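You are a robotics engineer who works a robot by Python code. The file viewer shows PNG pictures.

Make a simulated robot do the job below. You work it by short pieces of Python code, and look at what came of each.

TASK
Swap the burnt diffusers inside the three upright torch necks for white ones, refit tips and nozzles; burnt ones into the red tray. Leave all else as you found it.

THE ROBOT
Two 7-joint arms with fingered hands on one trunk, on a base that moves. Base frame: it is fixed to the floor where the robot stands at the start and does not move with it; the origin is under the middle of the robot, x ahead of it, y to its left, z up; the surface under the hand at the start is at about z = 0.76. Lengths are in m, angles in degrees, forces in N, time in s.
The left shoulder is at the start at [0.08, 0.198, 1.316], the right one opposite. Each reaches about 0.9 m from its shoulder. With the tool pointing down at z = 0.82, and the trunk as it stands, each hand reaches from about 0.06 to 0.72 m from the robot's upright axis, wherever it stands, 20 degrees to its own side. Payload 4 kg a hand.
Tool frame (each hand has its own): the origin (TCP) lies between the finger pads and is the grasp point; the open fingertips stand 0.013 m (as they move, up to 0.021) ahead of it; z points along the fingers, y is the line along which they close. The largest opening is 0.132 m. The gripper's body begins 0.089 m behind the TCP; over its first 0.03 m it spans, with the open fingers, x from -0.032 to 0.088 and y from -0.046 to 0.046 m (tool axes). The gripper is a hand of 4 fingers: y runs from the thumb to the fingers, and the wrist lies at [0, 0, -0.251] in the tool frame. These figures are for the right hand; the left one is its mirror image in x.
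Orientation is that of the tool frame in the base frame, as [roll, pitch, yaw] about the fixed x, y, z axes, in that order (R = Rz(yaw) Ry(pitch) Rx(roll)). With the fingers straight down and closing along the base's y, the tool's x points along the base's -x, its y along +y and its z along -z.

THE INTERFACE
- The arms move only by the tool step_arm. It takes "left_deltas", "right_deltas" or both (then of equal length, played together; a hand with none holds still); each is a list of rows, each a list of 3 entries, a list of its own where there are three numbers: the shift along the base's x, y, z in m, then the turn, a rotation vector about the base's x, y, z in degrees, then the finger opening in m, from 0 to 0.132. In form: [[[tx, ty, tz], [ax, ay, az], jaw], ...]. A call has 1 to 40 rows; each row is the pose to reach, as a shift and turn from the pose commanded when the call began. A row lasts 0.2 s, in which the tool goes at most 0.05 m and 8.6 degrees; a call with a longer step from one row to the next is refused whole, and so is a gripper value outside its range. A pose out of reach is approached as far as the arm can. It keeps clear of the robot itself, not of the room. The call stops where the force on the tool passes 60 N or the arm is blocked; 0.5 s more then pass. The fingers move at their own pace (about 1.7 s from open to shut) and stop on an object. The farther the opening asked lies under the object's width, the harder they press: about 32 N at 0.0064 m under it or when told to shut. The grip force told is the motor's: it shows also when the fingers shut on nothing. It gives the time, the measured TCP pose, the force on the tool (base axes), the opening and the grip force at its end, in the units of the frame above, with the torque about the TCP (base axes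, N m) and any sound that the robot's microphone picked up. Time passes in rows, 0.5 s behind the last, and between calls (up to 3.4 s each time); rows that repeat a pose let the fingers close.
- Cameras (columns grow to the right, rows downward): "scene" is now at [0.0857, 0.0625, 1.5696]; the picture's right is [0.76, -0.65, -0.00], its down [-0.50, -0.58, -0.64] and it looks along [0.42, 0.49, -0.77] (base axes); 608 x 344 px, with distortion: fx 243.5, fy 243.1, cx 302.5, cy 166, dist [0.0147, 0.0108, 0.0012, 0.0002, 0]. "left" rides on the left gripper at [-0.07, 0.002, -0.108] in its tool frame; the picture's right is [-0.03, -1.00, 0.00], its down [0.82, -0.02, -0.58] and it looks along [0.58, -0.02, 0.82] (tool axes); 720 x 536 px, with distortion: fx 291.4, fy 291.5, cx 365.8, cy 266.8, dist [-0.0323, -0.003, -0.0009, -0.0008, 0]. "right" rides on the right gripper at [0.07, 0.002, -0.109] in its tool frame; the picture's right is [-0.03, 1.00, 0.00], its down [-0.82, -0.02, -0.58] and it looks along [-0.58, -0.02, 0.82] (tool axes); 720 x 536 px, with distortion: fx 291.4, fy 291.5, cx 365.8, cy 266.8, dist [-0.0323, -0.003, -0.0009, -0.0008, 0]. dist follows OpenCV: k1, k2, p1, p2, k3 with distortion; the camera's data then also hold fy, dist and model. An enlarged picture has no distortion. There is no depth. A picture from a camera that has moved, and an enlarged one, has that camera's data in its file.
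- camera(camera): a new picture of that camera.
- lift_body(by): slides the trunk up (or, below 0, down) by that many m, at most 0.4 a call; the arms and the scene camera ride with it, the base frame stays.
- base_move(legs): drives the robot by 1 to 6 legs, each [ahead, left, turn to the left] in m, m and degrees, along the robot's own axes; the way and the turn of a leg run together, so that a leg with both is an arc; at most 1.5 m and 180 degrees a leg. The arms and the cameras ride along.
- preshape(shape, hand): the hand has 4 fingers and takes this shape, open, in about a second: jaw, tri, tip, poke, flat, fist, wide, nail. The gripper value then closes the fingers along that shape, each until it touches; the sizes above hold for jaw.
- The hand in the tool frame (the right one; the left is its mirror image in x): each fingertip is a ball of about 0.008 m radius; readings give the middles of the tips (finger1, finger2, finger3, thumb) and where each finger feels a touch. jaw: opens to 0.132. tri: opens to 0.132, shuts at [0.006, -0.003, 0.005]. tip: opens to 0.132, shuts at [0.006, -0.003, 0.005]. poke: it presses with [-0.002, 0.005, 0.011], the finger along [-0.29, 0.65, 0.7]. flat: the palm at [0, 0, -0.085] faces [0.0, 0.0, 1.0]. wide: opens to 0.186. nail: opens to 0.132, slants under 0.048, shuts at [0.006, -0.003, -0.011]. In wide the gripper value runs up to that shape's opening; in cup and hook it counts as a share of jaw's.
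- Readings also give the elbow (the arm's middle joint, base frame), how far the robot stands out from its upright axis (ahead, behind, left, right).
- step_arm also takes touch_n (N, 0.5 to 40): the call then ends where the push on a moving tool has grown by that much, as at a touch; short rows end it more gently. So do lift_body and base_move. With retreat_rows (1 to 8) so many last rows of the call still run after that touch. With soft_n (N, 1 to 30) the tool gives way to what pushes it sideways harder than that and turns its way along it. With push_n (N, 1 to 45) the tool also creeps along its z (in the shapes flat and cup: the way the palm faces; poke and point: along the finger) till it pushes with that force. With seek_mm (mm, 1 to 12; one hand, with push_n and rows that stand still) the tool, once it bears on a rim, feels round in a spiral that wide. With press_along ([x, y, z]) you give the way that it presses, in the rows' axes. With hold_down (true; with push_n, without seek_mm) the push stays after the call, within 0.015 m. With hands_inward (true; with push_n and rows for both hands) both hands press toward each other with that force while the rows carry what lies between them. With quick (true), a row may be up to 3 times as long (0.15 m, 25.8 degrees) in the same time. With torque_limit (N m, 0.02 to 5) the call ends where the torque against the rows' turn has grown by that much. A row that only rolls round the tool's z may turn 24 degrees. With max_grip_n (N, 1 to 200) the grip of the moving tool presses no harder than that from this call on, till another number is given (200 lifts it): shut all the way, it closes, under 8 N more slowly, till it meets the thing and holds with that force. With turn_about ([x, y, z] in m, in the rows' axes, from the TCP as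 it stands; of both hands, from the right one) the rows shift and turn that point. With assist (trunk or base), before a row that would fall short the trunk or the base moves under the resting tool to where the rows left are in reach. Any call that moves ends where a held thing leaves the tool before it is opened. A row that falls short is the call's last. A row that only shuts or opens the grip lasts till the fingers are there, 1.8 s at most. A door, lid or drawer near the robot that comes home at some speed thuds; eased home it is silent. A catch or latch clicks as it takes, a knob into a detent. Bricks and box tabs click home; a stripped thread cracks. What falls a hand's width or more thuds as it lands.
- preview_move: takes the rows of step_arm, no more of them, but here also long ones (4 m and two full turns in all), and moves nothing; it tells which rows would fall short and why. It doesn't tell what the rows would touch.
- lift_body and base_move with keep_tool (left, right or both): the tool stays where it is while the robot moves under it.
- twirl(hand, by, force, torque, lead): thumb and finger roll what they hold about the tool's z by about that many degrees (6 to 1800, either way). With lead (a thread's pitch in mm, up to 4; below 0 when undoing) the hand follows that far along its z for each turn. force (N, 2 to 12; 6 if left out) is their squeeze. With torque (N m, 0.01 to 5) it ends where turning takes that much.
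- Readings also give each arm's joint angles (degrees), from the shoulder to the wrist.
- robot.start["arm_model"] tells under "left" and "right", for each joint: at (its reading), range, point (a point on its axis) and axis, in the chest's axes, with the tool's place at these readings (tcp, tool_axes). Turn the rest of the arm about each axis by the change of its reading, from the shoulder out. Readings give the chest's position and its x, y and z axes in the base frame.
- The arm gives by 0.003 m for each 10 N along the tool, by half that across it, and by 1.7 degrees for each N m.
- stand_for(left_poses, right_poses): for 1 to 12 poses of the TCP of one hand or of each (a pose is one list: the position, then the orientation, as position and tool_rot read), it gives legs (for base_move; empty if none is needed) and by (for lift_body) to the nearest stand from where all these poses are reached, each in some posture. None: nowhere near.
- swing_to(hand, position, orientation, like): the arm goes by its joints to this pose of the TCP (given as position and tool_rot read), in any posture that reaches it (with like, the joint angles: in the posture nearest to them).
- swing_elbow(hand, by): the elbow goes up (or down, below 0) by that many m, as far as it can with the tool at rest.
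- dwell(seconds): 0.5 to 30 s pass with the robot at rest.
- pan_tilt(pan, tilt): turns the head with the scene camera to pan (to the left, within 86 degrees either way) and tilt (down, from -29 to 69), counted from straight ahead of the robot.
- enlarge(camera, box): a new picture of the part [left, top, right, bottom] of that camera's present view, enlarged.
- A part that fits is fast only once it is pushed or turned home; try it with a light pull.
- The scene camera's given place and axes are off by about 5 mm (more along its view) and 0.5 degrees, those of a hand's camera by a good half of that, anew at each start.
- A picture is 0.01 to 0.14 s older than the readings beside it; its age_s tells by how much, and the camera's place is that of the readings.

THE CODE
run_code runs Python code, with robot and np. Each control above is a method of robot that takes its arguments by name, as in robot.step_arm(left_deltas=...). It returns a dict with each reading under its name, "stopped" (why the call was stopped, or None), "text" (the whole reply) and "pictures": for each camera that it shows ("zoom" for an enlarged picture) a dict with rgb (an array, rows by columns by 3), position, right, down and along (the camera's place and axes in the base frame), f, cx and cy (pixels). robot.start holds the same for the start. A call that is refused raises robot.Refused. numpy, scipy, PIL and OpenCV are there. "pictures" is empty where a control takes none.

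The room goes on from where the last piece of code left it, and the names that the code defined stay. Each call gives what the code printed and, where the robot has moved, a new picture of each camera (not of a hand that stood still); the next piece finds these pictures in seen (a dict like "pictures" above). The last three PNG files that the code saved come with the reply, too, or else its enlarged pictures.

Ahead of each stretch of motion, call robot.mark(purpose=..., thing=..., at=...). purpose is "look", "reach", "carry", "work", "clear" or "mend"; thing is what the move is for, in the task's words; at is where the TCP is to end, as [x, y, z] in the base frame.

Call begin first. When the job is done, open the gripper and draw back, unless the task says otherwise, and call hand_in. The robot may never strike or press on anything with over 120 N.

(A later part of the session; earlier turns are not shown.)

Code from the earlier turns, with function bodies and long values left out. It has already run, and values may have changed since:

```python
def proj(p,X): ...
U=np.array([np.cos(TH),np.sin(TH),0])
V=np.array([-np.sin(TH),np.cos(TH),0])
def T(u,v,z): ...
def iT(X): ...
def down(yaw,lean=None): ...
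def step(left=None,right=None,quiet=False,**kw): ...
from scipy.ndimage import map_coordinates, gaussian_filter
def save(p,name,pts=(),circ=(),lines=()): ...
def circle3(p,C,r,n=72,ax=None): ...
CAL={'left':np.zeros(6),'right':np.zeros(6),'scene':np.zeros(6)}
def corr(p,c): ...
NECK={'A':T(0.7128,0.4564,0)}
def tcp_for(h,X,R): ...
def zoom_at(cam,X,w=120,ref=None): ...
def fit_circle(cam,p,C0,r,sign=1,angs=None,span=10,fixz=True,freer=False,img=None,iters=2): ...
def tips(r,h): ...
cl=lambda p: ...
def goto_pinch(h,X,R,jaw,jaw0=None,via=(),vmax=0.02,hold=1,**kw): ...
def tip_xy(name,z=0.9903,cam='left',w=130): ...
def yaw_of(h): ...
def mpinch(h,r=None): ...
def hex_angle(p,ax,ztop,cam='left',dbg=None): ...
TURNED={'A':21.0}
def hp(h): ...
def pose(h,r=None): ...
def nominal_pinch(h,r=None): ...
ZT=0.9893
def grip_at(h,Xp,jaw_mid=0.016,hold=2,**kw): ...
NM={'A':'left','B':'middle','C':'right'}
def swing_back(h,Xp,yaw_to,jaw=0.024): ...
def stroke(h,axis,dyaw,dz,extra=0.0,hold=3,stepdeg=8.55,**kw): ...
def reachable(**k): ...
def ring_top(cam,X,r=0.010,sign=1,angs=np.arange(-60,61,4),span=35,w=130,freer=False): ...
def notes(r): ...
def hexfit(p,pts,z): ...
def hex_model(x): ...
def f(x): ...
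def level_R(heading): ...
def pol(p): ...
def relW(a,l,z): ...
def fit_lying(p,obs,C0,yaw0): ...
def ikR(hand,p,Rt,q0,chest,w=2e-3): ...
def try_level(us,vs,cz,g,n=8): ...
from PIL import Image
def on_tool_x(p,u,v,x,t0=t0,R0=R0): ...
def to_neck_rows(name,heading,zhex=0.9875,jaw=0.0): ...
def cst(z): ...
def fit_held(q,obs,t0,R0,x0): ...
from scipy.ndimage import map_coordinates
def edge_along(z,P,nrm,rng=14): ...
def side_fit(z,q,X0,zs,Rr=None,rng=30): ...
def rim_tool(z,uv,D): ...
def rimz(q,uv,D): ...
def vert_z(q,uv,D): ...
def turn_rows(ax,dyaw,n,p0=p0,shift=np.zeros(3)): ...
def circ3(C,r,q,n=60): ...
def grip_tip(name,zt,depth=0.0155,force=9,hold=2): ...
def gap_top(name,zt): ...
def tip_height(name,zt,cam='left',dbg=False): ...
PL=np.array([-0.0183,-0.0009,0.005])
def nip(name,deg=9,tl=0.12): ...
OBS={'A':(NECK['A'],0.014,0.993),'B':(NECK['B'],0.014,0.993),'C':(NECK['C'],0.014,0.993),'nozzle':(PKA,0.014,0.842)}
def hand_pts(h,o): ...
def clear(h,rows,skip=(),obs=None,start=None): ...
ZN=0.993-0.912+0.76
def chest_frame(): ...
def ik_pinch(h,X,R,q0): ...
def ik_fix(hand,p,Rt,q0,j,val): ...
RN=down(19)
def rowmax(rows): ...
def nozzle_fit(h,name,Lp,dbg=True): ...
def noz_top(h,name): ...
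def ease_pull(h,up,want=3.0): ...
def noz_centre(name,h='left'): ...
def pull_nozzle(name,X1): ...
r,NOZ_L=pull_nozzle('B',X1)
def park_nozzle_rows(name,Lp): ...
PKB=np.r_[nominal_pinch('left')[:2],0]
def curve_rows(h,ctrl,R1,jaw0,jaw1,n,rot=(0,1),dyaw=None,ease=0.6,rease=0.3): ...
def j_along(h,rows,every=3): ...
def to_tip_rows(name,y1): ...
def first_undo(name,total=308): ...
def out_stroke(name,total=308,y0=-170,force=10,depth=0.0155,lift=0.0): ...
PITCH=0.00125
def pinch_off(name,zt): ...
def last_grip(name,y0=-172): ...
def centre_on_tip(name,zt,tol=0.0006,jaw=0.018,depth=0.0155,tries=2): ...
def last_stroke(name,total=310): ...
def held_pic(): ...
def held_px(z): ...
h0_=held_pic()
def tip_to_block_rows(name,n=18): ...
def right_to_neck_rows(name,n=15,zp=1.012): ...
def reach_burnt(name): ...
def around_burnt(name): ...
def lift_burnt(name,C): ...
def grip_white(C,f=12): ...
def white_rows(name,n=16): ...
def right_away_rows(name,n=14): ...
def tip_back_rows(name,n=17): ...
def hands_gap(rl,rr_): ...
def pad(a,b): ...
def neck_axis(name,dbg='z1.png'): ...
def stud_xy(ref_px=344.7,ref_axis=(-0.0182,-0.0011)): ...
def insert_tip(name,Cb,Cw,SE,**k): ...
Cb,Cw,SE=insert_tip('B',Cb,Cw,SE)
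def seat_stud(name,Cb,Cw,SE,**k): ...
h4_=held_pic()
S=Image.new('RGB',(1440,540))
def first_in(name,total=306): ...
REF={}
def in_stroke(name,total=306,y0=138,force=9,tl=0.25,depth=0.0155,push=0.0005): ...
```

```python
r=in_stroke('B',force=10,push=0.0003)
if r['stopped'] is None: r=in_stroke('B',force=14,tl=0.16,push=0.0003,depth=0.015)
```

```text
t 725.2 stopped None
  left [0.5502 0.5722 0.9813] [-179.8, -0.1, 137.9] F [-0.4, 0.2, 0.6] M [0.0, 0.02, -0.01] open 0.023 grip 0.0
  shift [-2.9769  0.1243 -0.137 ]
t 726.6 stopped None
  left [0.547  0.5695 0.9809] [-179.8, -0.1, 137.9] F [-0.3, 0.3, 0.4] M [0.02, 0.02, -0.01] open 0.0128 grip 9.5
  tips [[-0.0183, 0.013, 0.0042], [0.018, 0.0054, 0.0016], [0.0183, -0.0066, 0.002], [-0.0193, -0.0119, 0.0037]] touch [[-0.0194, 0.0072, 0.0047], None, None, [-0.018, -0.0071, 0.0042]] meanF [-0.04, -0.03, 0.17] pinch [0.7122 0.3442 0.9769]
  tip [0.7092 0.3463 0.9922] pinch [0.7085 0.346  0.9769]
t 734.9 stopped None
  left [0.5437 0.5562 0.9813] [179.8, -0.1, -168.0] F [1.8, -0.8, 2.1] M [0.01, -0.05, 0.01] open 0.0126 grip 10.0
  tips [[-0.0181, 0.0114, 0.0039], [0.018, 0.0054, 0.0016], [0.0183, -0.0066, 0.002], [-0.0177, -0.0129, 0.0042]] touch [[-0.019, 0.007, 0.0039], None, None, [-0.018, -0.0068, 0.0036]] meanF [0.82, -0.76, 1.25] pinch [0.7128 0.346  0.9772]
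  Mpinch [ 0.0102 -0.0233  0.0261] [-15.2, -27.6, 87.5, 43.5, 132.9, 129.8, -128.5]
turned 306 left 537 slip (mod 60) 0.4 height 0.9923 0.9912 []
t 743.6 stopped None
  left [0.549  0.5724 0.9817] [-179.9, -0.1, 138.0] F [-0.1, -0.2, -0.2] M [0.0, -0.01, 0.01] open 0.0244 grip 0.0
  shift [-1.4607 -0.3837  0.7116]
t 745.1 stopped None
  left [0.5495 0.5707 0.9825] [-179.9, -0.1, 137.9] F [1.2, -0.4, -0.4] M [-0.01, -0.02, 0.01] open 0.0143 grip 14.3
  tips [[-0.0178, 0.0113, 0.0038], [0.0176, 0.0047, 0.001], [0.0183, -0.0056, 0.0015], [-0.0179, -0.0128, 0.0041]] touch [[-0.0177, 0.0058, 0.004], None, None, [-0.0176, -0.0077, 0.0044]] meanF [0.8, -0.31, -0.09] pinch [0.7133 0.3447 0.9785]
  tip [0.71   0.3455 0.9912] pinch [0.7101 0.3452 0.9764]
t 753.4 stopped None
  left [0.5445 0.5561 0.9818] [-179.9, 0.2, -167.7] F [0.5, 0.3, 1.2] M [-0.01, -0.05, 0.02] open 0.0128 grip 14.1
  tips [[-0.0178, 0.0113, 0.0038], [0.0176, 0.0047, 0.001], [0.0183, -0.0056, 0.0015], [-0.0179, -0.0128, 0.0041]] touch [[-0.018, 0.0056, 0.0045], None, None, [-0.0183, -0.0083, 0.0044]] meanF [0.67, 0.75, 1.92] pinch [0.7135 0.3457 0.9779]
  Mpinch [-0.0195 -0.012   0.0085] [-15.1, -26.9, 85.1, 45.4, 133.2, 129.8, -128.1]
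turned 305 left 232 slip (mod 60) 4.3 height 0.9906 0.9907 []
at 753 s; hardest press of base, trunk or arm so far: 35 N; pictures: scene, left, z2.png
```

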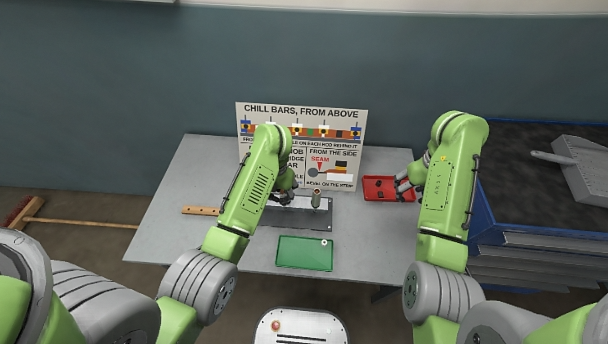

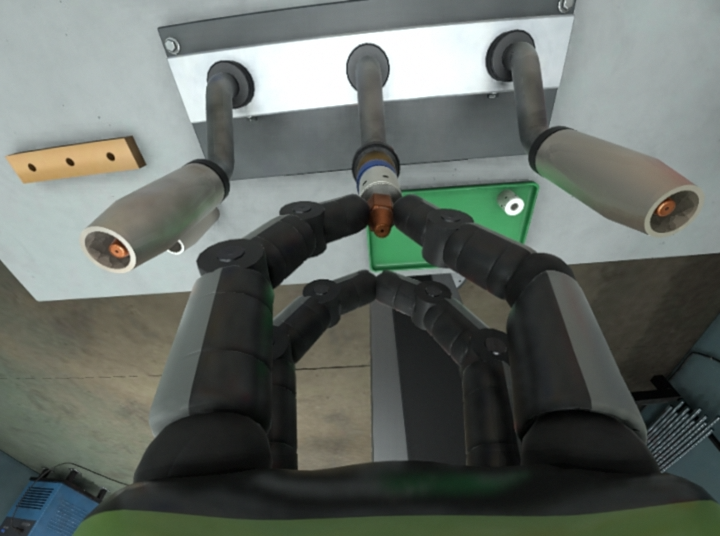

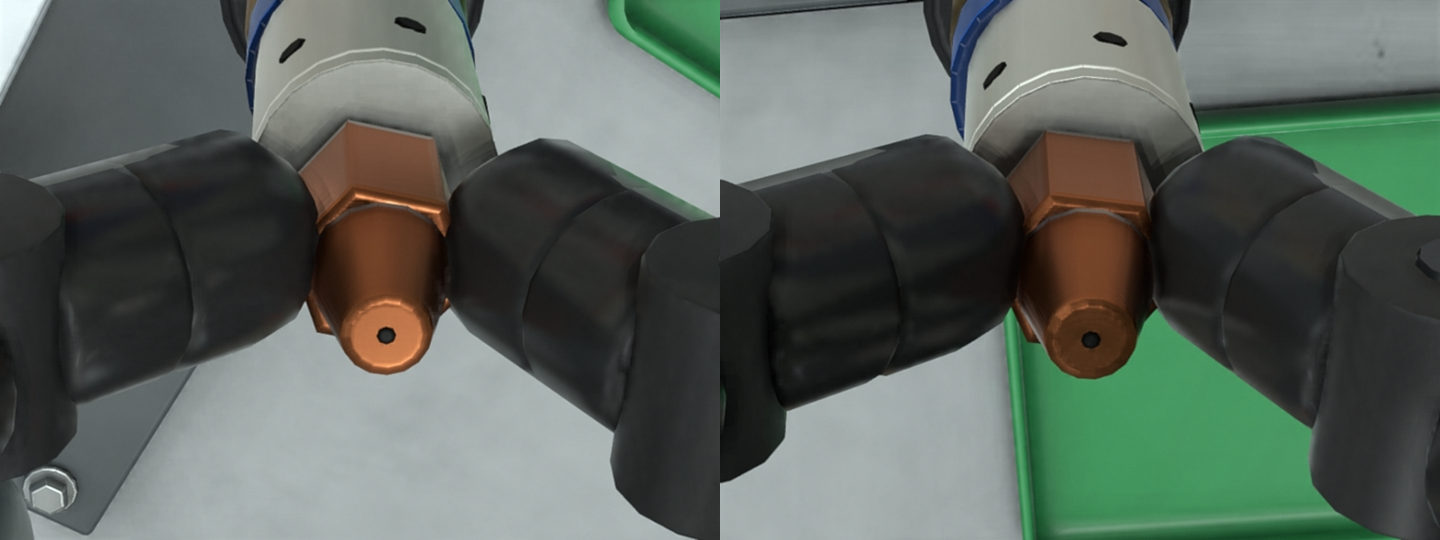

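```python
def final_stroke(name):
    fast=int(TURNED[name]-10)
    r=in_stroke(name,total=fast,force=200,tl=0.12,push=0.0,depth=0.0148)
    for k in range(4):
        M=mpinch('left')[2];print('  torque',round(M,3))
        if M>0.165: break
        deg=float(np.clip((0.2-M)/0.0045,8,36))
        X0,p0_,uv0=tip_xy(name,z=ZT);h0=hex_angle(p0_,X0,ZT)
        r=stroke('left',X0,-deg,0.0,hold=2,stepdeg=3.0,torque_limit=max(0.06,0.2-M));X1,p,uv=tip_xy(name,z=ZT);print('  hex',h0,hex_angle(p,X1,ZT),'yaw',yaw_of('left'),notes(r))
    save(p,'z2.png');print('height',tip_height(name,ZT));return r
r=final_stroke('B')
```

```text
t 762.2 stopped None
  left [0.5471 0.5712 0.9796] [-179.9, -0.2, 137.4] F [0.5, 0.0, -0.5] M [-0.01, -0.03, -0.02] open 0.0228 grip 0.1
  shift [-0.1868 -0.5641  1.0547]
t 764.0 stopped None
  left [0.5468 0.5714 0.9798] [-180.0, -0.2, 137.3] F [-1.0, 0.6, 0.3] M [0.03, 0.03, -0.03] open 0.0134 grip 20.2
  tips [[-0.0181, 0.0105, 0.0027], [0.0183, 0.0057, 0.0005], [0.0184, -0.0053, 0.0007], [-0.0178, -0.0124, 0.0037]] touch [[-0.0185, 0.0059, 0.003], None, None, [-0.0197, -0.0077, 0.0036]] meanF [-1.39, 0.24, -0.34] pinch [0.7107 0.346  0.9765]
  tip [0.7106 0.346  0.9901] pinch [0.7102 0.3467 0.974 ]
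t 770.2 stopped stopped in row 28 (left hand): the torque grew by the amount asked; the commanded pose is now the measured one
  left [0.5632 0.5399 0.9805] [180.0, -0.1, -83.6] F [-2.8, 1.1, 0.4] M [-0.04, 0.02, 0.13] open 0.0133 grip 31.5
  tips [[-0.0181, 0.0105, 0.0027], [0.0181, 0.0049, 0.001], [0.0175, -0.0035, 0.0003], [-0.0176, -0.0121, 0.0027]] touch [[-0.0175, 0.0075, 0.0035], None, None, [-0.0176, -0.0069, 0.0031]] meanF None pinch [0.713  0.3444 0.9778]
  Mpinch [-0.0528  0.0055  0.0801] [-17.4, -17.7, 72.1, 51.8, 129.8, 134.8, -45.0]
turned 221 left 11 slip (mod 60) 9.2 height 0.9898 0.9902 ['stopped in row 28 (left hand): the torque grew by the amount asked; the commanded pose is now the measured one']
  torque 0.08
t 773.5 stopped None
  left [0.5533 0.5409 0.9779] [179.8, -0.2, -109.8] F [-1.7, -2.4, 0.6] M [0.0, 0.05, 0.12] open 0.0133 grip 32.1
  tips [[-0.0181, 0.0105, 0.0027], [0.0181, 0.0049, 0.001], [0.0175, -0.0035, 0.0003], [-0.0188, -0.013, 0.0028]] touch [[-0.0195, 0.0075, 0.0031], None, None, [-0.0193, -0.0073, 0.0023]] meanF [-1.0, -1.6, -0.25] pinch [0.7118 0.3449 0.9751]
  Mpinch [0.0123 0.0432 0.1143] [-17.3, -21.3, 77.1, 49.2, 131.2, 132.9, -70.2]
  hex 3.5 46.5 yaw -109.82376045177851 []
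  torque 0.114
t 777.2 stopped None
  left [0.5473 0.545  0.9789] [179.8, -0.2, -128.8] F [-0.8, -0.9, -1.1] M [-0.03, 0.03, 0.2] open 0.0133 grip 32.5
  tips [[-0.0181, 0.0105, 0.0027], [0.0181, 0.0049, 0.001], [0.0175, -0.0035, 0.0003], [-0.0195, -0.0115, 0.0033]] touch [[-0.0188, 0.0064, 0.0027], None, None, [-0.0193, -0.0066, 0.0046]] meanF [-0.65, -1.24, -0.13] pinch [0.7111 0.3467 0.9758]
  Mpinch [-0.0219  0.0251  0.2062] [-16.8, -24.0, 80.5, 47.4, 132.2, 131.2, -88.5]
  hex 46.5 38.5 yaw -128.70890740005564 []
  torque 0.206
height 0.98964446996362
at 777 s; hardest press of base, trunk or arm so far: 35 N; pictures: scene, left, z2.png
```

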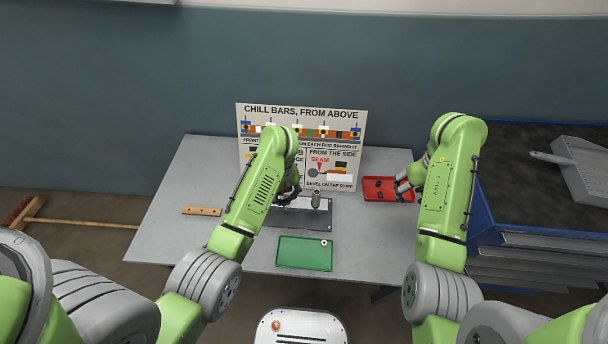

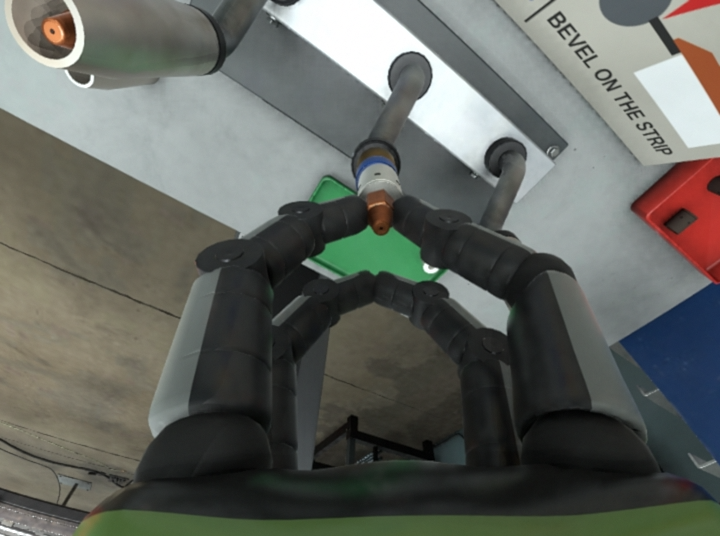

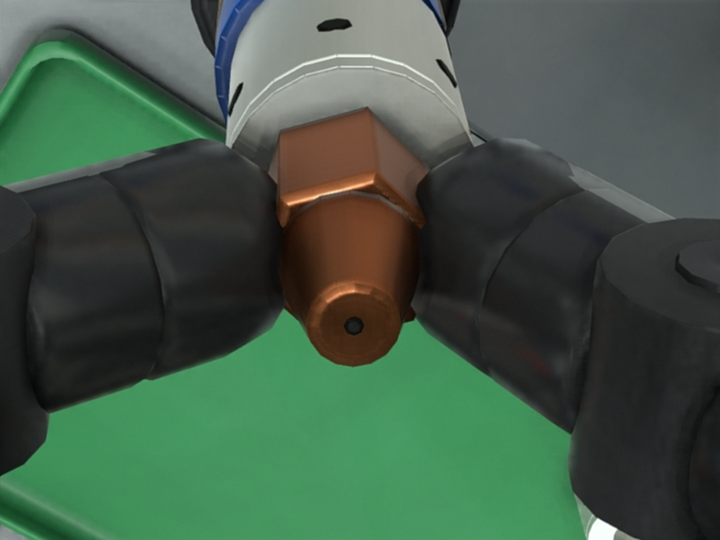

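```python
def to_nozzle(name,PKx):
    OBS[name]=(NECK[name],0.007,0.99);OBS['nozzle']=(PKx,0.014,0.843)
    P0=nominal_pinch('left');dy=19-yaw_of('left')
    rows=curve_rows('left',[P0+[0,0,0.05],P0+[0,0,0.09],T(0.72,0.48,1.09),T(0.735,0.60,1.07),T(0.70,0.60,0.90),PKx+[0,0,0.90],PKx+[0,0,0.858]],None,0.034,0.047,max(22,int(abs(dy)/6.3)+1),rot=(0.05,0.92),dyaw=dy,rease=0.3,ease=0.75)
    cc=clear('left',rows);print(rowmax(rows),cc);J=j_along('left',rows)
    robot.mark(purpose='reach',thing='nozzle of the '+NM[name]+' torch neck',at=tcp_for('left',PKx+[0,0,0.811],RN).tolist())
    assert min(v[0] for v in cc.values())>0.006 and J[:,1].min()>-33 and reachable(left_deltas=rows)
    r=step(left=[[[0,0,0],[0,0,0],0.034]]+rows+rows[-1:],max_grip_n=16);tips(r,'left');print(r['left_joint angles'])
    C,rr,res,p=ring_top('left',PKx+[0,0,ZN],r=0.0086,sign=1,angs=np.arange(-100,101,5),span=45,freer=True,w=160);print(iT(C),rr,res,iT(nominal_pinch('left')))
    return C,p
C,p=to_nozzle('B',PKB)
```

```text
(np.float64(0.025), np.float64(8.13)) {'A': (0.0181, 12), 'B': (0.0086, 1), 'C': (0.0325, 0), 'nozzle': (0.0143, 23), 'placard': (0.0563, 0)}
j min [-16. -24.  42.  46. 118. 120. -89.   0.] max [ 18. -16.  89.  74. 139. 150.  31.   0.]
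t 783.7 stopped None
  left [0.437  0.7388 0.8627] [-179.9, 0.0, 18.5] F [0.3, 0.5, 0.3] M [0.07, -0.02, -0.01] open 0.0464 grip 0.0
  tips [[-0.0181, 0.0306, 0.0051], [0.0178, 0.0311, 0.0047], [0.0184, -0.0307, 0.005], [-0.0182, -0.0305, 0.0048]] touch None meanF None pinch [0.6356 0.5564 0.8577]
[17.3, -18.7, 41.4, 75.8, 138.0, 122.0, 30.4]
[0.6353 0.5542 0.841 ] 0.008628195827036191 0.008986286247328681 [0.6348 0.5567 0.8576]
at 784 s; hardest press of base, trunk or arm so far: 35 N; pictures: scene, left, ring.png
```

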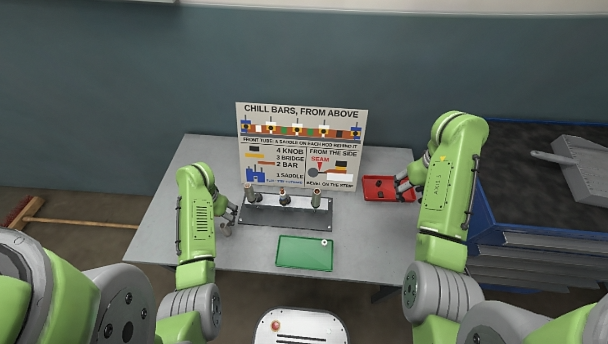

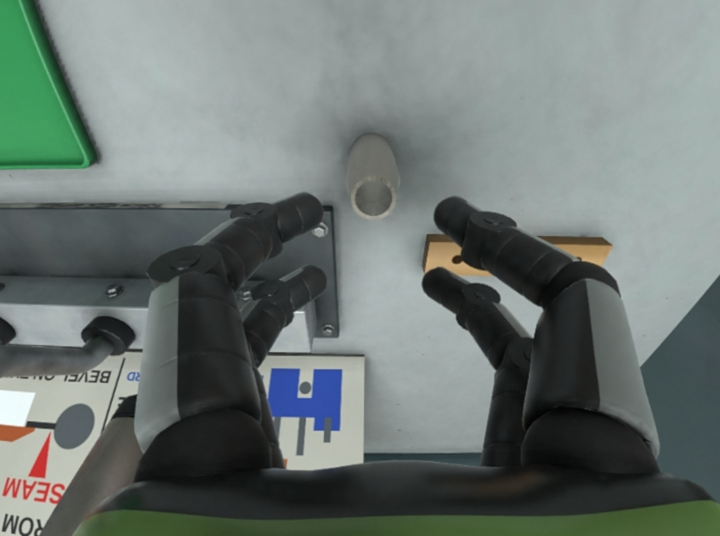

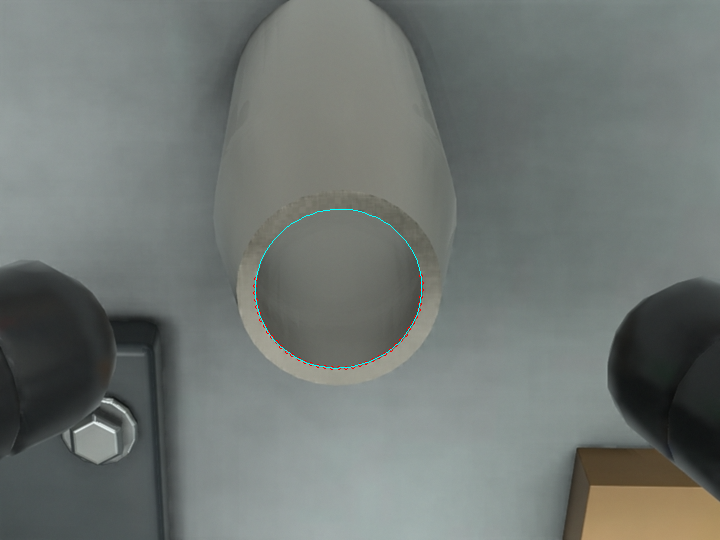

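```python
def mouth(X,w=160):
    C,rr,res,p=ring_top('left',X,r=0.0086,sign=1,angs=np.arange(-100,101,5),span=45,freer=True,w=w);o=cl(p)['position']
    C3=o+(C-o)*0.00862/rr;return C,C3,rr,res,p
def pick_nozzle(C):
    rows=goto_pinch('left',np.r_[C[:2],0.811],RN,0.042,jaw0=0.047,vmax=0.013,hold=2)
    r=step(left=rows,quiet=True)
    C,C3,rr,res,p=mouth(np.r_[C[:2],ZN]);print(iT(C),iT(C3),rr,res,iT(nominal_pinch('left')))
    assert res<0.08
    r=grip_at('left',np.r_[C[:2],0.8105]+T(0.0003,0.0004,0),jaw_mid=0.033,hold=5,max_grip_n=16)
    C,C3,rr,res,p=mouth(np.r_[C[:2],ZN]);t0,R0=pose('left');print('mouth in hand',R0.inv().apply(C-t0),R0.inv().apply(C3-t0),res)
    return nominal_pinch('left')[2]-0.76
NOZ_L=pick_nozzle(C);print(NOZ_L)
```

```text
[0.6351 0.5557 0.841 ] [0.6301 0.5549 0.8489] 0.009529169102864174 0.12111675255786596 [0.6341 0.5546 0.8124]
Traceback (most recent call last):
  File "code214", line 12, in <module>
    NOZ_L=pick_nozzle(C);print(NOZ_L)
  File "code214", line 8, in pick_nozzle
    assert res<0.08
           ^^^^^^^^
AssertionError
at 785 s; hardest press of base, trunk or arm so far: 35 N; pictures: scene, left, ring.png
```

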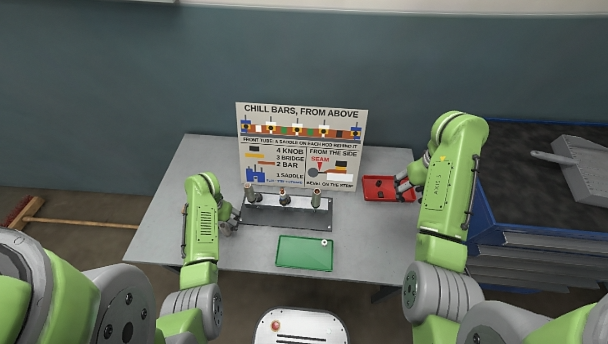

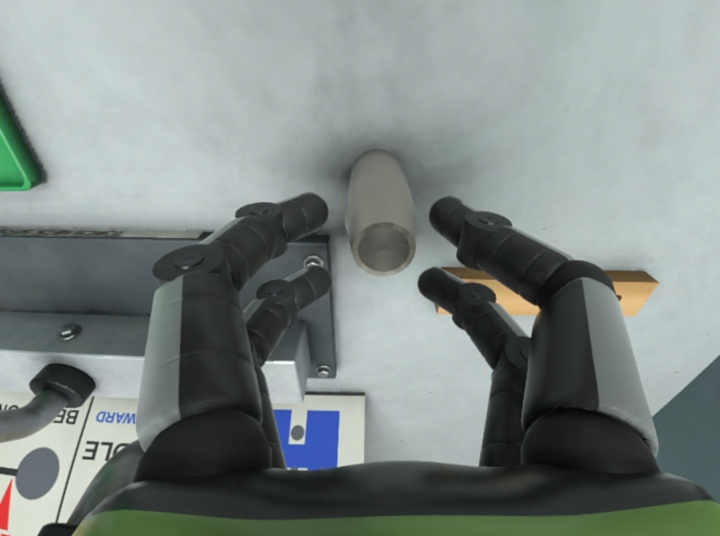

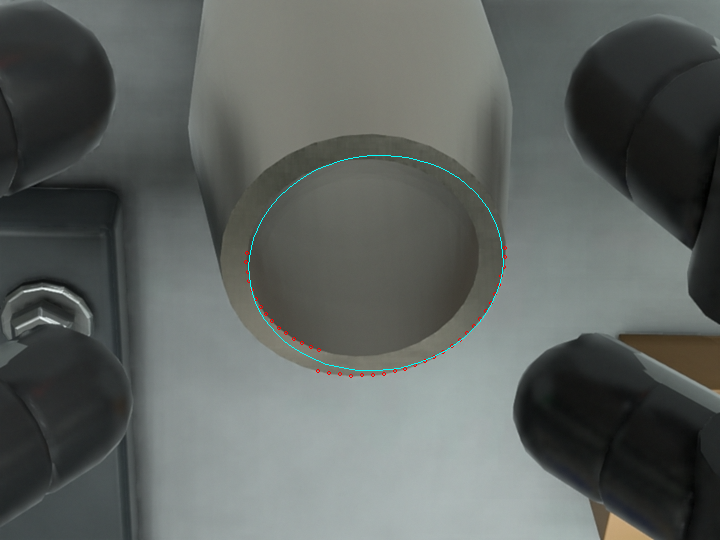

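```python
from scipy.optimize import minimize
def mouth(X,w=150,cam='left',freez=False):
    p=zoom_at(cam,X,w=w);q=corr(p,CAL[cam]);g=gaussian_filter(np.asarray(p['rgb']).astype(float).mean(2),1.3);gy,gx=np.gradient(g)
    a=np.radians(np.arange(0,360,5));D=np.c_[np.cos(a),np.sin(a),0*a]
    def score(C):
        s=0
        for rr in (0.00862,0.0107):
            P=proj(q,C+rr*D);N=P-P.mean(0);N/=np.linalg.norm(N,axis=1)[:,None]
            v=np.abs(map_coordinates(gx,[P[:,1],P[:,0]],order=1)*N[:,0]+map_coordinates(gy,[P[:,1],P[:,0]],order=1)*N[:,1]);s+=np.sqrt(v).mean()
        return s
    G=np.arange(-0.004,0.0041,0.0002);best=max(((score(X+[i,j,0]),i,j) for i in G for j in G));C=X+[best[1],best[2],0]
    dv=(C-q['position']);dv/=abs(dv[2])
    f=lambda x:-score(C+np.r_[x[:2],0]*1e-3+dv*x[2]*1e-3)
    s=minimize(f,[0,0,0],method='Nelder-Mead',options=dict(initial_simplex=np.r_[np.zeros((1,3)),np.diag([0.1,0.1,1.0])],xatol=0.01,fatol=1e-4));x=s.x
    C2=C+np.r_[x[:2],0]*1e-3;C3=C2+dv*x[2]*1e-3
    save(p,'ring.png',lines=[circle3(q,C3,0.00862),circle3(q,C3,0.0107)]);return C2,C3,-s.fun,p
C,C3,sc_,p=mouth(np.r_[C[:2],ZN]);print(iT(C),iT(C3),sc_,iT(nominal_pinch('left')))
def grip_nozzle(C):
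    r=grip_at('left',np.r_[C[:2],0.8105]+T(0.0002,0.0004,0),jaw_mid=0.033,hold=5,max_grip_n=16)
    C,C3,sc_,p=mouth(np.r_[C[:2],ZN]);t0,R0=pose('left');print('mouth in hand',R0.inv().apply(C-t0),R0.inv().apply(C3-t0),sc_)
    return nominal_pinch('left')[2]-0.76
if np.linalg.norm(C-C3)<0.003: NOZ_L=grip_nozzle(C);print(NOZ_L)
```

```text
[0.6345 0.5546 0.841 ] [0.6347 0.5546 0.8407] 5.319699912921622 [0.6341 0.5546 0.8124]
  shift [ 0.652   0.4284 -1.8851]
t 787.6 stopped None
  left [0.4376 0.736  0.815 ] [179.9, 0.1, 19.0] F [0.4, 0.0, 0.8] M [-0.03, -0.01, -0.05] open 0.0201 grip 0.1
  tips [[-0.0181, 0.0246, 0.0051], [0.0172, 0.0063, 0.0054], [0.0176, -0.008, 0.0045], [-0.018, -0.0237, 0.0051]] touch None meanF [-0.02, 0.04, -0.01] pinch [0.6353 0.553  0.8099]
mouth in hand [-0.0186 -0.0009 -0.0259] [-0.0183 -0.001  -0.0253] 5.50758178759732
0.050106554135781356
at 788 s; hardest press of base, trunk or arm so far: 35 N; pictures: scene, left, ring.png
```

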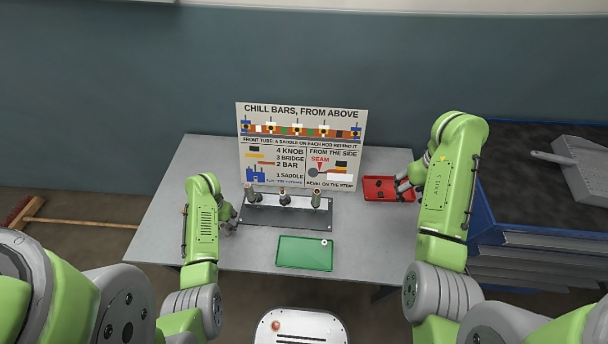

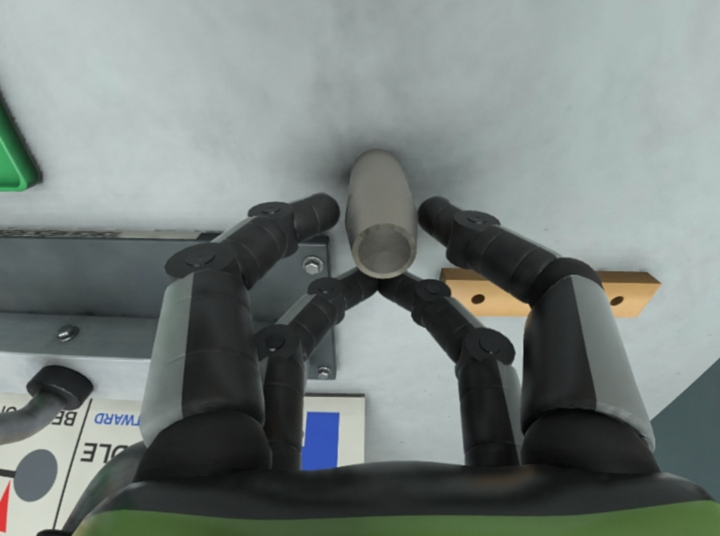

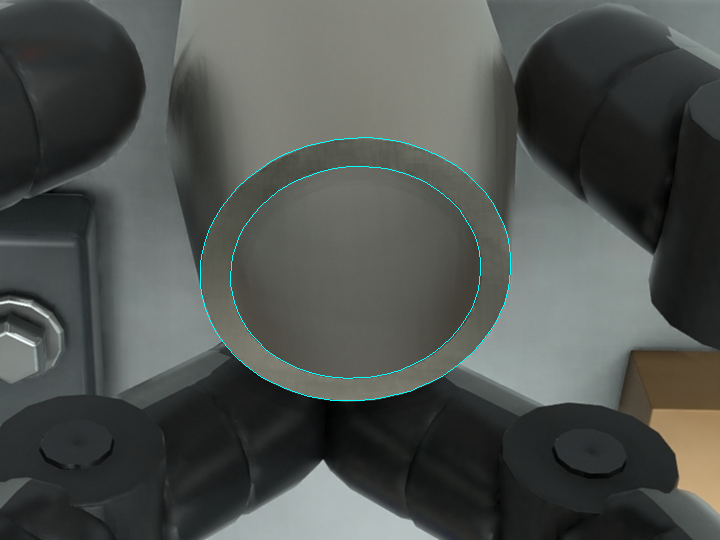

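```python
def shut(h,fmin,n=3):
    for k in range(3):
        r=step(**{h:[[[0,0,0],[0,0,0],0.0]]*n},quiet=True)
        if r[h+'_finger_force']>=fmin: break
    tips(r,h);print('  grip',r[h+'_finger_force']);return r
def nozzle_over(name,Lp):
    P0=nominal_pinch('left');N=NECK[name]
    C,C3,sc_,p=mouth(np.r_[P0[:2],ZN]);t0,R0=pose('left');print('mouth in hand',R0.inv().apply(C3-t0))
    rows=curve_rows('left',[P0+[0,0,0.06],T(0.70,0.60,0.86),T(0.715,0.60,1.11),T(0.711,0.48,1.095),N+[0,0,1.09],N+[0,0,0.998+Lp]],RN,0,0,18 if name=='B' else 21,ease=0.8)
    Bm=np.array([t0+rw[0]+R0.apply(PL)-[0,0,Lp] for rw in rows])
    nz={n:round(min(max(np.linalg.norm(b[:2]-NECK[n][:2])-0.028,b[2]-(0.994 if n!=name else 0.9895)) for b in Bm),4) for n in 'ABC'}
    cc=clear('left',[[a,b,0.028] for a,b,c in rows],skip=('nozzle',));print(rowmax(rows),nz,cc);J=j_along('left',rows)
    robot.mark(purpose='carry',thing='nozzle of the '+NM[name]+' torch neck',at=tcp_for('left',N+[0,0,0.912+Lp],RN).tolist())
    assert min(nz.values())>0.007 and min(v[0] for v in cc.values())>0.01 and reachable(left_deltas=rows)
    r=step(left=rows+rows[-1:]*2);tips(r,'left');print(r['left_joint angles']);return r
def nozzle_pose(name,Lp):
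    P=nominal_pinch('left');C,C3,sc_,p=mouth(P+[0,0,0.0305]);t0,R0=pose('left')
    pb=zoom_at('left',NECK[name]+[0,0,0.965],w=130);q=cl(pb);N=NECK[name]
    yaw=np.degrees(np.arctan2((N-q['position'])@V,(N-q['position'])@U))
    im=np.asarray(pb['rgb']).astype(float);g=gaussian_filter(np.clip(im[...,2]-im[...,0],-10,60),1.0)
    Cb,rb,Eb,resb=fit_circle('left',pb,N+[0,0,0.9315],0.0109,sign=-1,angs=yaw+np.arange(112,249,4),span=22,img=g,iters=3)
    save(pb,'n2.png',pts=Eb,lines=[circle3(q,Cb,rb),circle3(q,C3-[0,0,0.081],0.014)])
    print('mouth',iT(C3),'in hand',R0.inv().apply(C3-t0),'blue',iT(Cb),round(resb,2),'pinch',iT(P));return C3,Cb
r=shut('left',14)
if r['left_finger_force']>10:
    nozzle_over('B',NOZ_L);top,Cb=nozzle_pose('B',NOZ_L)
```

```text
tips [[-0.0179, 0.0188, 0.004], [0.0173, 0.0037, 0.0049], [0.0181, -0.006, 0.0036], [-0.0174, -0.0201, 0.0046]] touch [[-0.0192, 0.0138, 0.0043], None, None, [-0.0174, -0.015, 0.0048]] meanF [-0.05, 0.05, 0.26] pinch [0.6357 0.5541 0.8105]
  grip 15.6
mouth in hand [-0.0184 -0.0006 -0.0256]
(np.float64(0.035), np.float64(0.01)) {'A': np.float64(0.0179), 'B': np.float64(0.0085), 'C': np.float64(0.0818)} {'A': (0.036, 0), 'B': (0.0518, 17), 'C': (0.0813, 17), 'placard': (0.0881, 17)}
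j min [-14. -15.  35.  46. 107. 113.  13.   0.] max [ 18.  -9.  86.  73. 143. 163.  36.   0.]
t 793.1 stopped None
  left [0.5782 0.5628 1.0519] [-180.0, 0.1, 19.0] F [0.5, -0.3, -1.4] M [0.03, 0.01, 0.02] open 0.0164 grip 15.7
  tips [[-0.0179, 0.0188, 0.004], [0.0173, 0.0037, 0.0049], [0.0179, -0.0057, 0.0051], [-0.0174, -0.0201, 0.0046]] touch [[-0.0206, 0.0144, 0.0044], None, None, [-0.0174, -0.0149, 0.0044]] meanF [0.15, -0.09, -1.39] pinch [0.7123 0.3445 1.0476]
[-14.5, -8.5, 69.2, 57.0, 106.9, 162.7, 31.7]
mouth [0.7115 0.345  1.0776] in hand [-0.0184 -0.0009 -0.0254] blue [0.712  0.3466 0.9315] 0.03 pinch [0.7116 0.345  1.0472]
at 793 s; hardest press of base, trunk or arm so far: 35 N; pictures: scene, left, ring.png, n2.png
```

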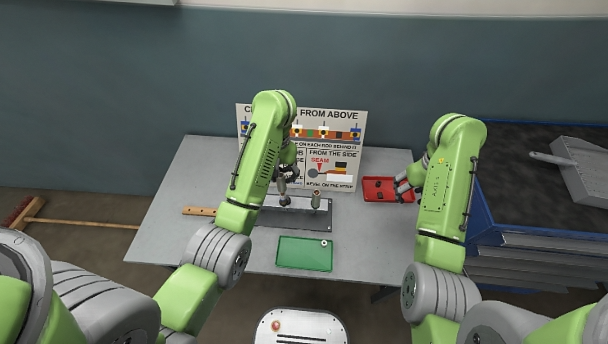

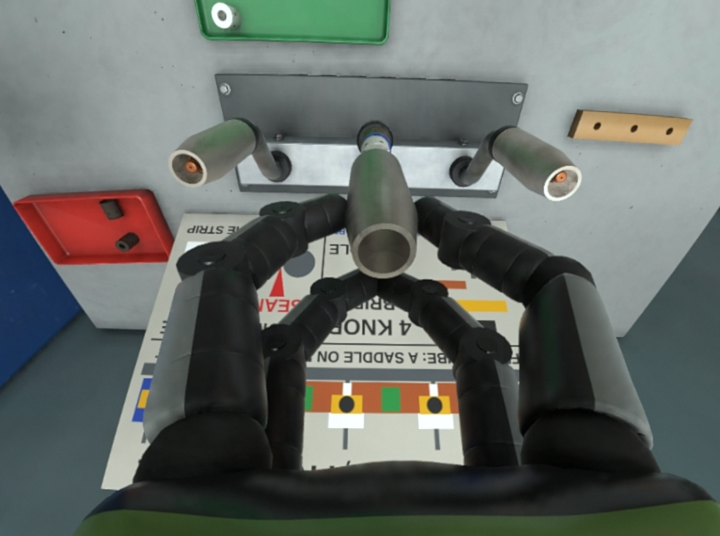

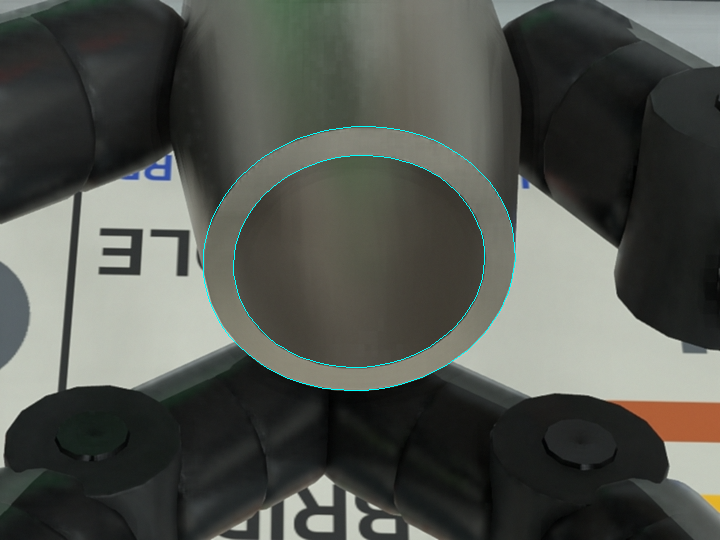

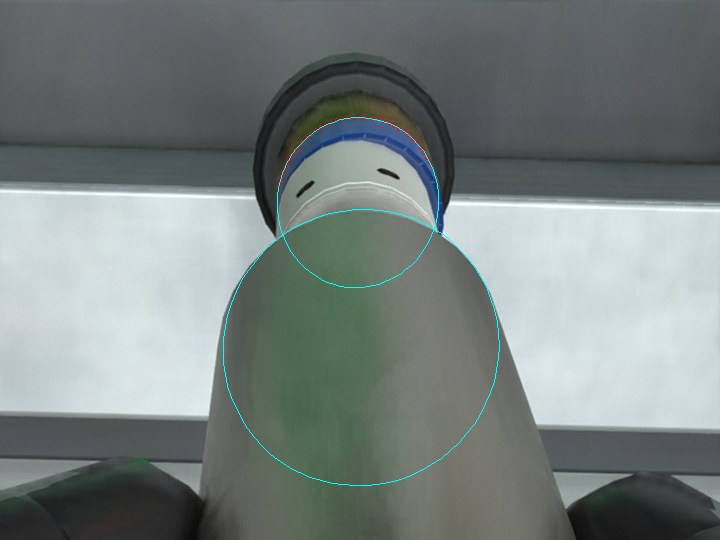

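```python
def slide_nozzle(name,top,Cb,Lp):
    d=(Cb-top)*0.85;d[2]=0;drop=nominal_pinch('left')[2]-Lp-0.9195
    zs=np.r_[0.002,0.005,np.arange(0.01,drop-0.002,0.005),drop,drop,drop]
    rows=[[(d*min(1,(i+1)/2)-[0,0,z]).tolist(),[0,0,0],0.0] for i,z in enumerate(zs)]
    r=step(left=rows,touch_n=7);tips(r,'left');print('bottom at',nominal_pinch('left')[2]-Lp)
    return concentric(name)
def concentric(name):
    C,C3,sc_,p=mouth(nominal_pinch('left')+[0,0,0.0305]);X1,p,uv=tip_xy(name,z=ZT+0.0003)
    save(p,'z2.png',[] if uv is None else [uv])
    print('mouth',iT(C3),'tip',None if X1 is None else iT(X1));return C3,X1
C3,X1=slide_nozzle('B',top,Cb,NOZ_L)
```

```text
t 797.0 stopped None
  left [0.5779 0.5661 0.977 ] [-179.8, -0.3, 19.0] F [0.4, -0.4, 4.9] M [-0.04, 0.06, 0.04] open 0.0165 grip 15.6
  tips [[-0.0179, 0.0188, 0.004], [0.0173, 0.0037, 0.0049], [0.0178, -0.005, 0.0045], [-0.0174, -0.0201, 0.0046]] touch [[-0.0202, 0.0136, 0.0043], None, None, [-0.0167, -0.0152, 0.0047]] meanF [-0.06, -0.15, 3.13] pinch [0.7131 0.3478 0.9726]
bottom at 0.9213514668089224
mouth [0.7125 0.3476 1.002 ] tip None
at 797 s; hardest press of base, trunk or arm so far: 35 N; pictures: scene, left, ring.png, z2.png
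```

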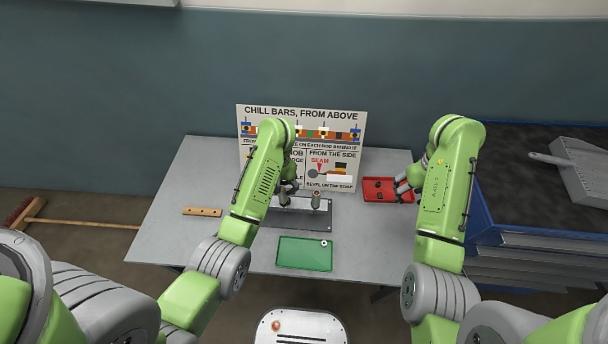

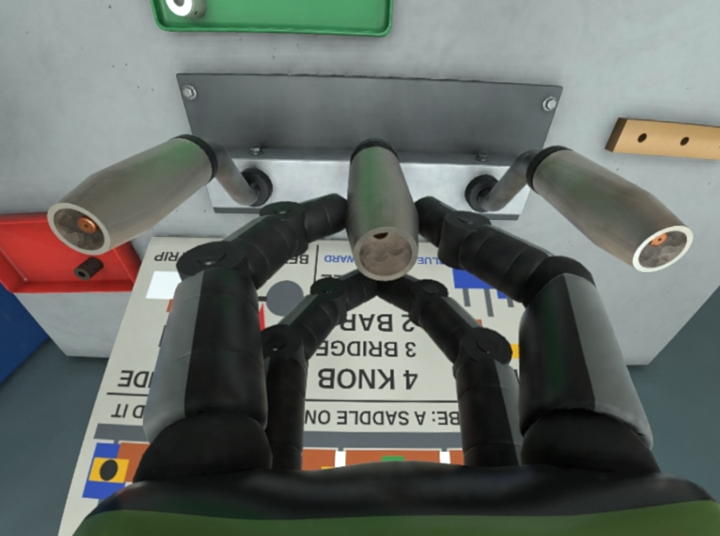

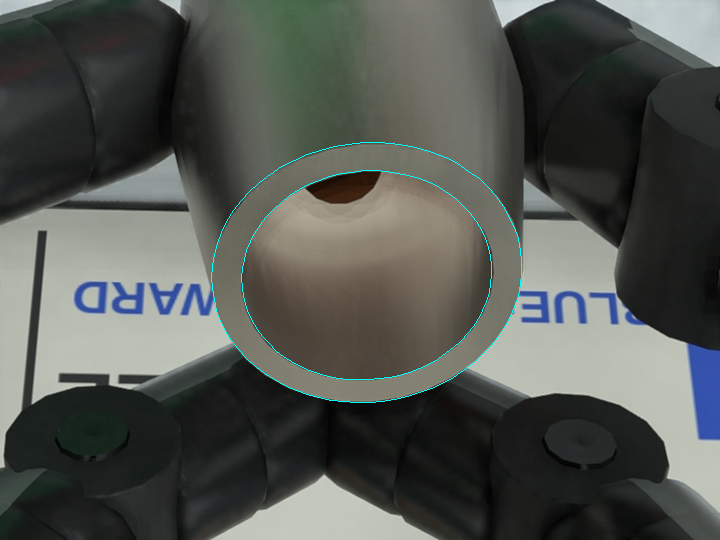

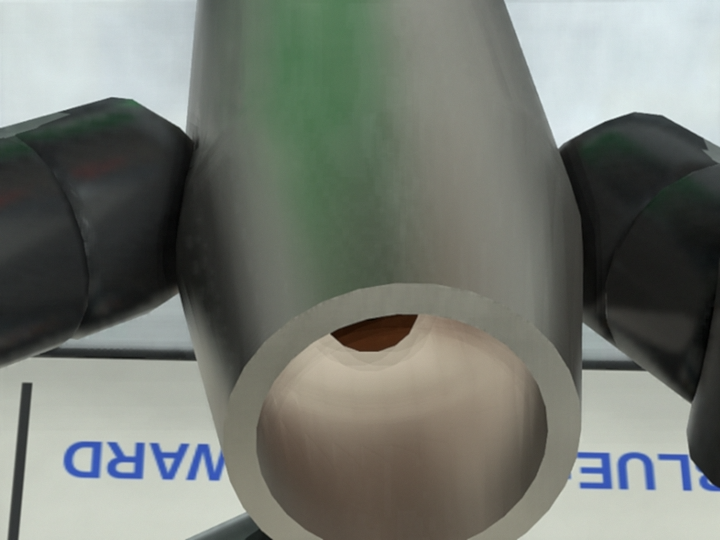

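```python
def tip_far_rim(name):
    p=zoom_at('left',NECK[name]+[0,0,ZT-0.008],w=130);q=cl(p)
    im=np.asarray(p['rgb']).astype(float);g=gaussian_filter((im[...,0]-im[...,2])/(im.sum(2)+30)*500,1.0)
    X=NECK[name]+[0,0,ZT];yaw=np.degrees(np.arctan2((X-q['position'])@V,(X-q['position'])@U))
    C,rr,E,res=fit_circle('left',p,X,0.0032,sign=-1,angs=yaw+np.arange(-40,41,5),span=30,img=g,iters=3)
    save(p,'z2.png',pts=E,lines=[circle3(q,C,rr)]);return C,res
Ct,res=tip_far_rim('B');print(iT(Ct),res,iT(C3))
pb=zoom_at('left',NECK['B']+[0,0,0.915],w=130);q=cl(pb);save(pb,'n2.png',lines=[circle3(q,np.r_[C3[:2],C3[2]-0.081],0.014),circle3(q,np.r_[Ct[:2],0.912],0.0147)])
```

```text
[0.7105 0.3462 0.9893] 0.016005121224564166 [0.7125 0.3476 1.002 ]
at 797 s; hardest press of base, trunk or arm so far: 35 N; pictures: z2.png, n2.png
```

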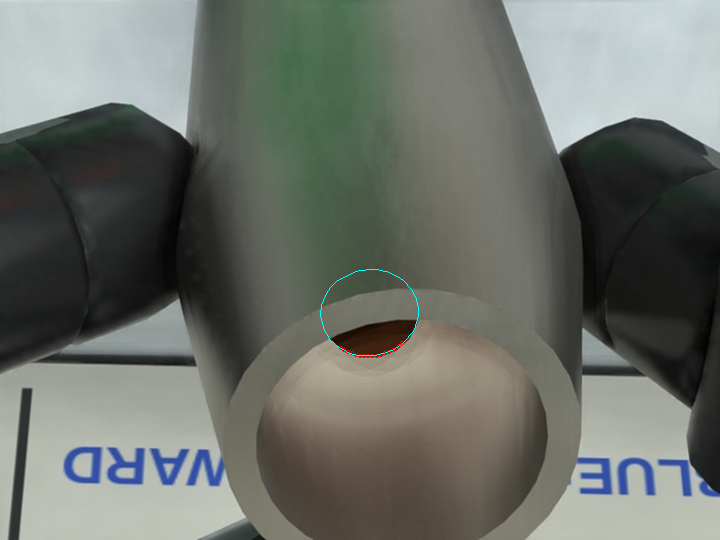

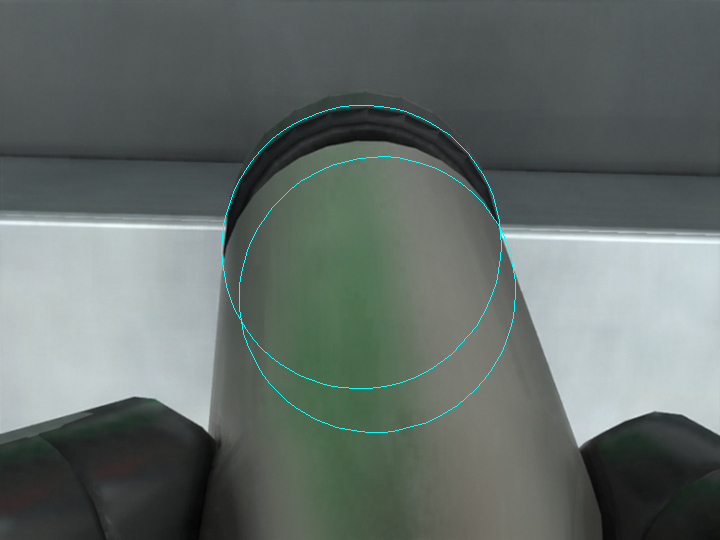

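```python
robot.mark(purpose='work',thing='nozzle of the middle torch neck',at=tcp_for('left',NECK['B']+[0,0,0.912+NOZ_L],RN).tolist())
d=(Ct-C3)*0.65+T(-0.0003,0,0);d[2]=0;print(iT(d)*1000)
rows=[[(d*0.6).tolist(),[0,0,0],0.0],[d.tolist(),[0,0,0],0.0]]+[[(d+[0,0,-0.0015*i]).tolist(),[0,0,0],0.0] for i in range(1,5)]
r=step(left=rows+rows[-1:],touch_n=20,max_grip_n=200);tips(r,'left');print('bottom at',nominal_pinch('left')[2]-NOZ_L,notes(r))
C3,X1=concentric('B');Ct,res=tip_far_rim('B');print(iT(Ct),res)
```

```text
[-1.6225 -0.9604  0.    ]
t 798.6 stopped None
  left [0.5771 0.565  0.9724] [-179.7, -0.3, 19.1] F [0.3, 0.9, 5.4] M [-0.05, 0.09, 0.0] open 0.0166 grip 32.0
  tips [[-0.0179, 0.0188, 0.004], [0.0179, 0.0026, 0.0045], [0.0178, -0.005, 0.0045], [-0.0188, -0.0185, 0.0038]] touch [[-0.0189, 0.0144, 0.0036], None, None, [-0.0178, -0.0147, 0.0046]] meanF None pinch [0.7113 0.3462 0.9684]
bottom at 0.9151331141846564 []
mouth [0.7087 0.3453 0.9979] tip [0.7104 0.3459 0.9896]
[0.7103 0.3459 0.9893] 0.0094024045351037
at 799 s; hardest press of base, trunk or arm so far: 35 N; pictures: scene, left, ring.png, z2.png
```

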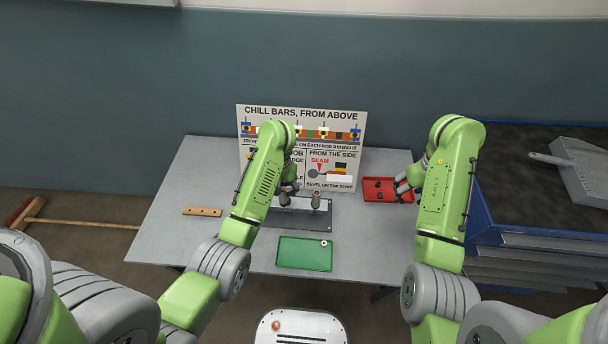

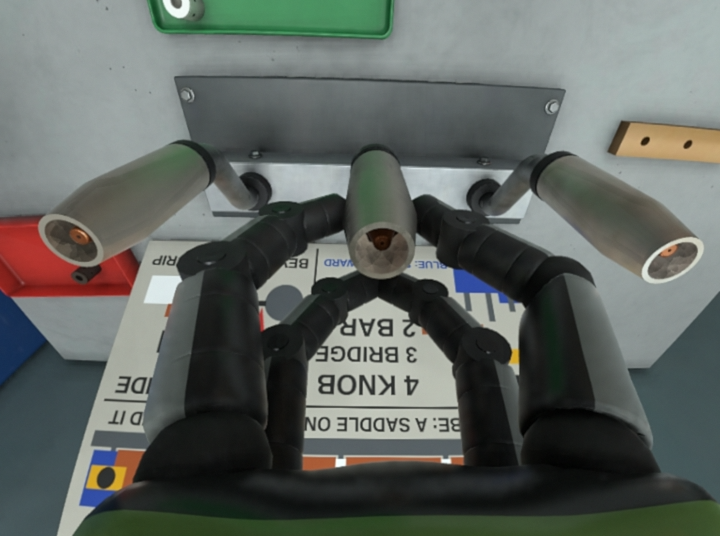

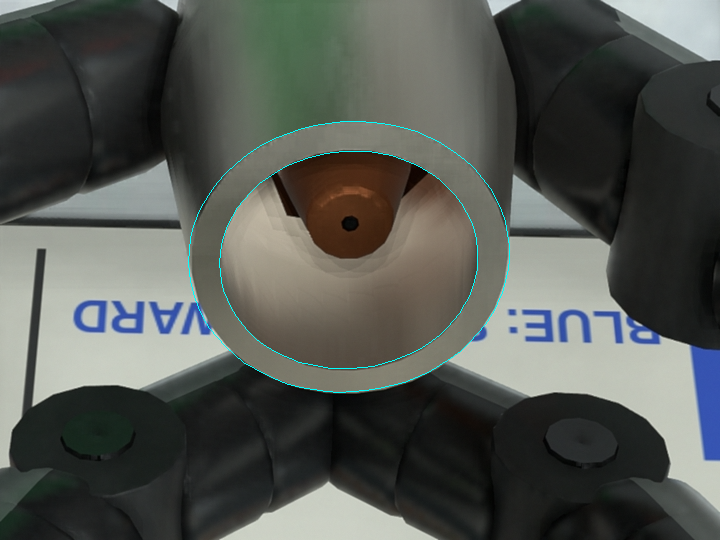

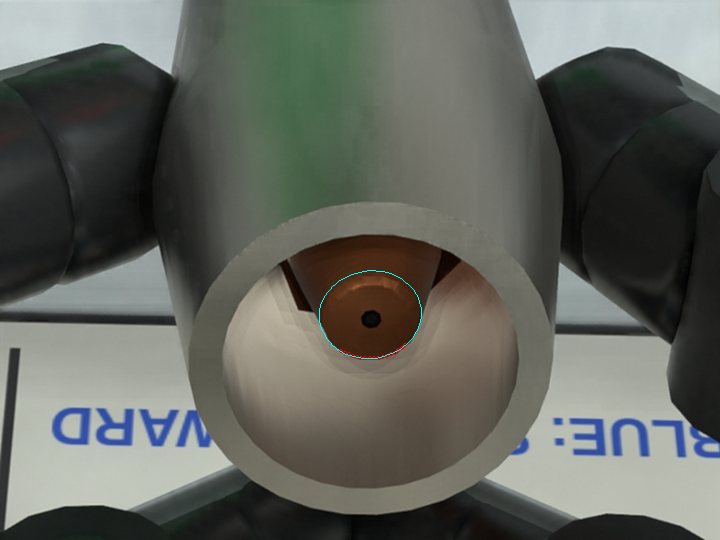

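```python
d=(X1-C3)*0.35;d[2]=0
rows=[[(d+[0,0,-0.0015*i]).tolist(),[0,0,0],0.0] for i in range(1,9)]
r=step(left=rows,touch_n=17);tips(r,'left');print('bottom at',nominal_pinch('left')[2]-NOZ_L,notes(r))
C3,X1=concentric('B');pa=noz_top('left','B')
```

```text
t 800.7 stopped None
  left [0.5778 0.5638 0.9646] [-179.9, -0.3, 19.3] F [-1.8, 2.4, 14.4] M [-0.04, 0.27, 0.07] open 0.0174 grip 31.7
  tips [[-0.0179, 0.0188, 0.004], [0.0179, 0.0026, 0.0045], [0.0178, -0.005, 0.0045], [-0.0177, -0.0185, 0.0041]] touch [[-0.0197, 0.0142, 0.0041], None, None, [-0.0176, -0.0146, 0.0038]] meanF None pinch [0.7121 0.3447 0.9605]
bottom at 0.9106148636541291 ['heard: snap']
mouth [0.7122 0.3448 0.9935] tip [0.712  0.3465 0.9896]
at 801 s; hardest press of base, trunk or arm so far: 35 N; pictures: scene, left, ring.png, z2.png
```

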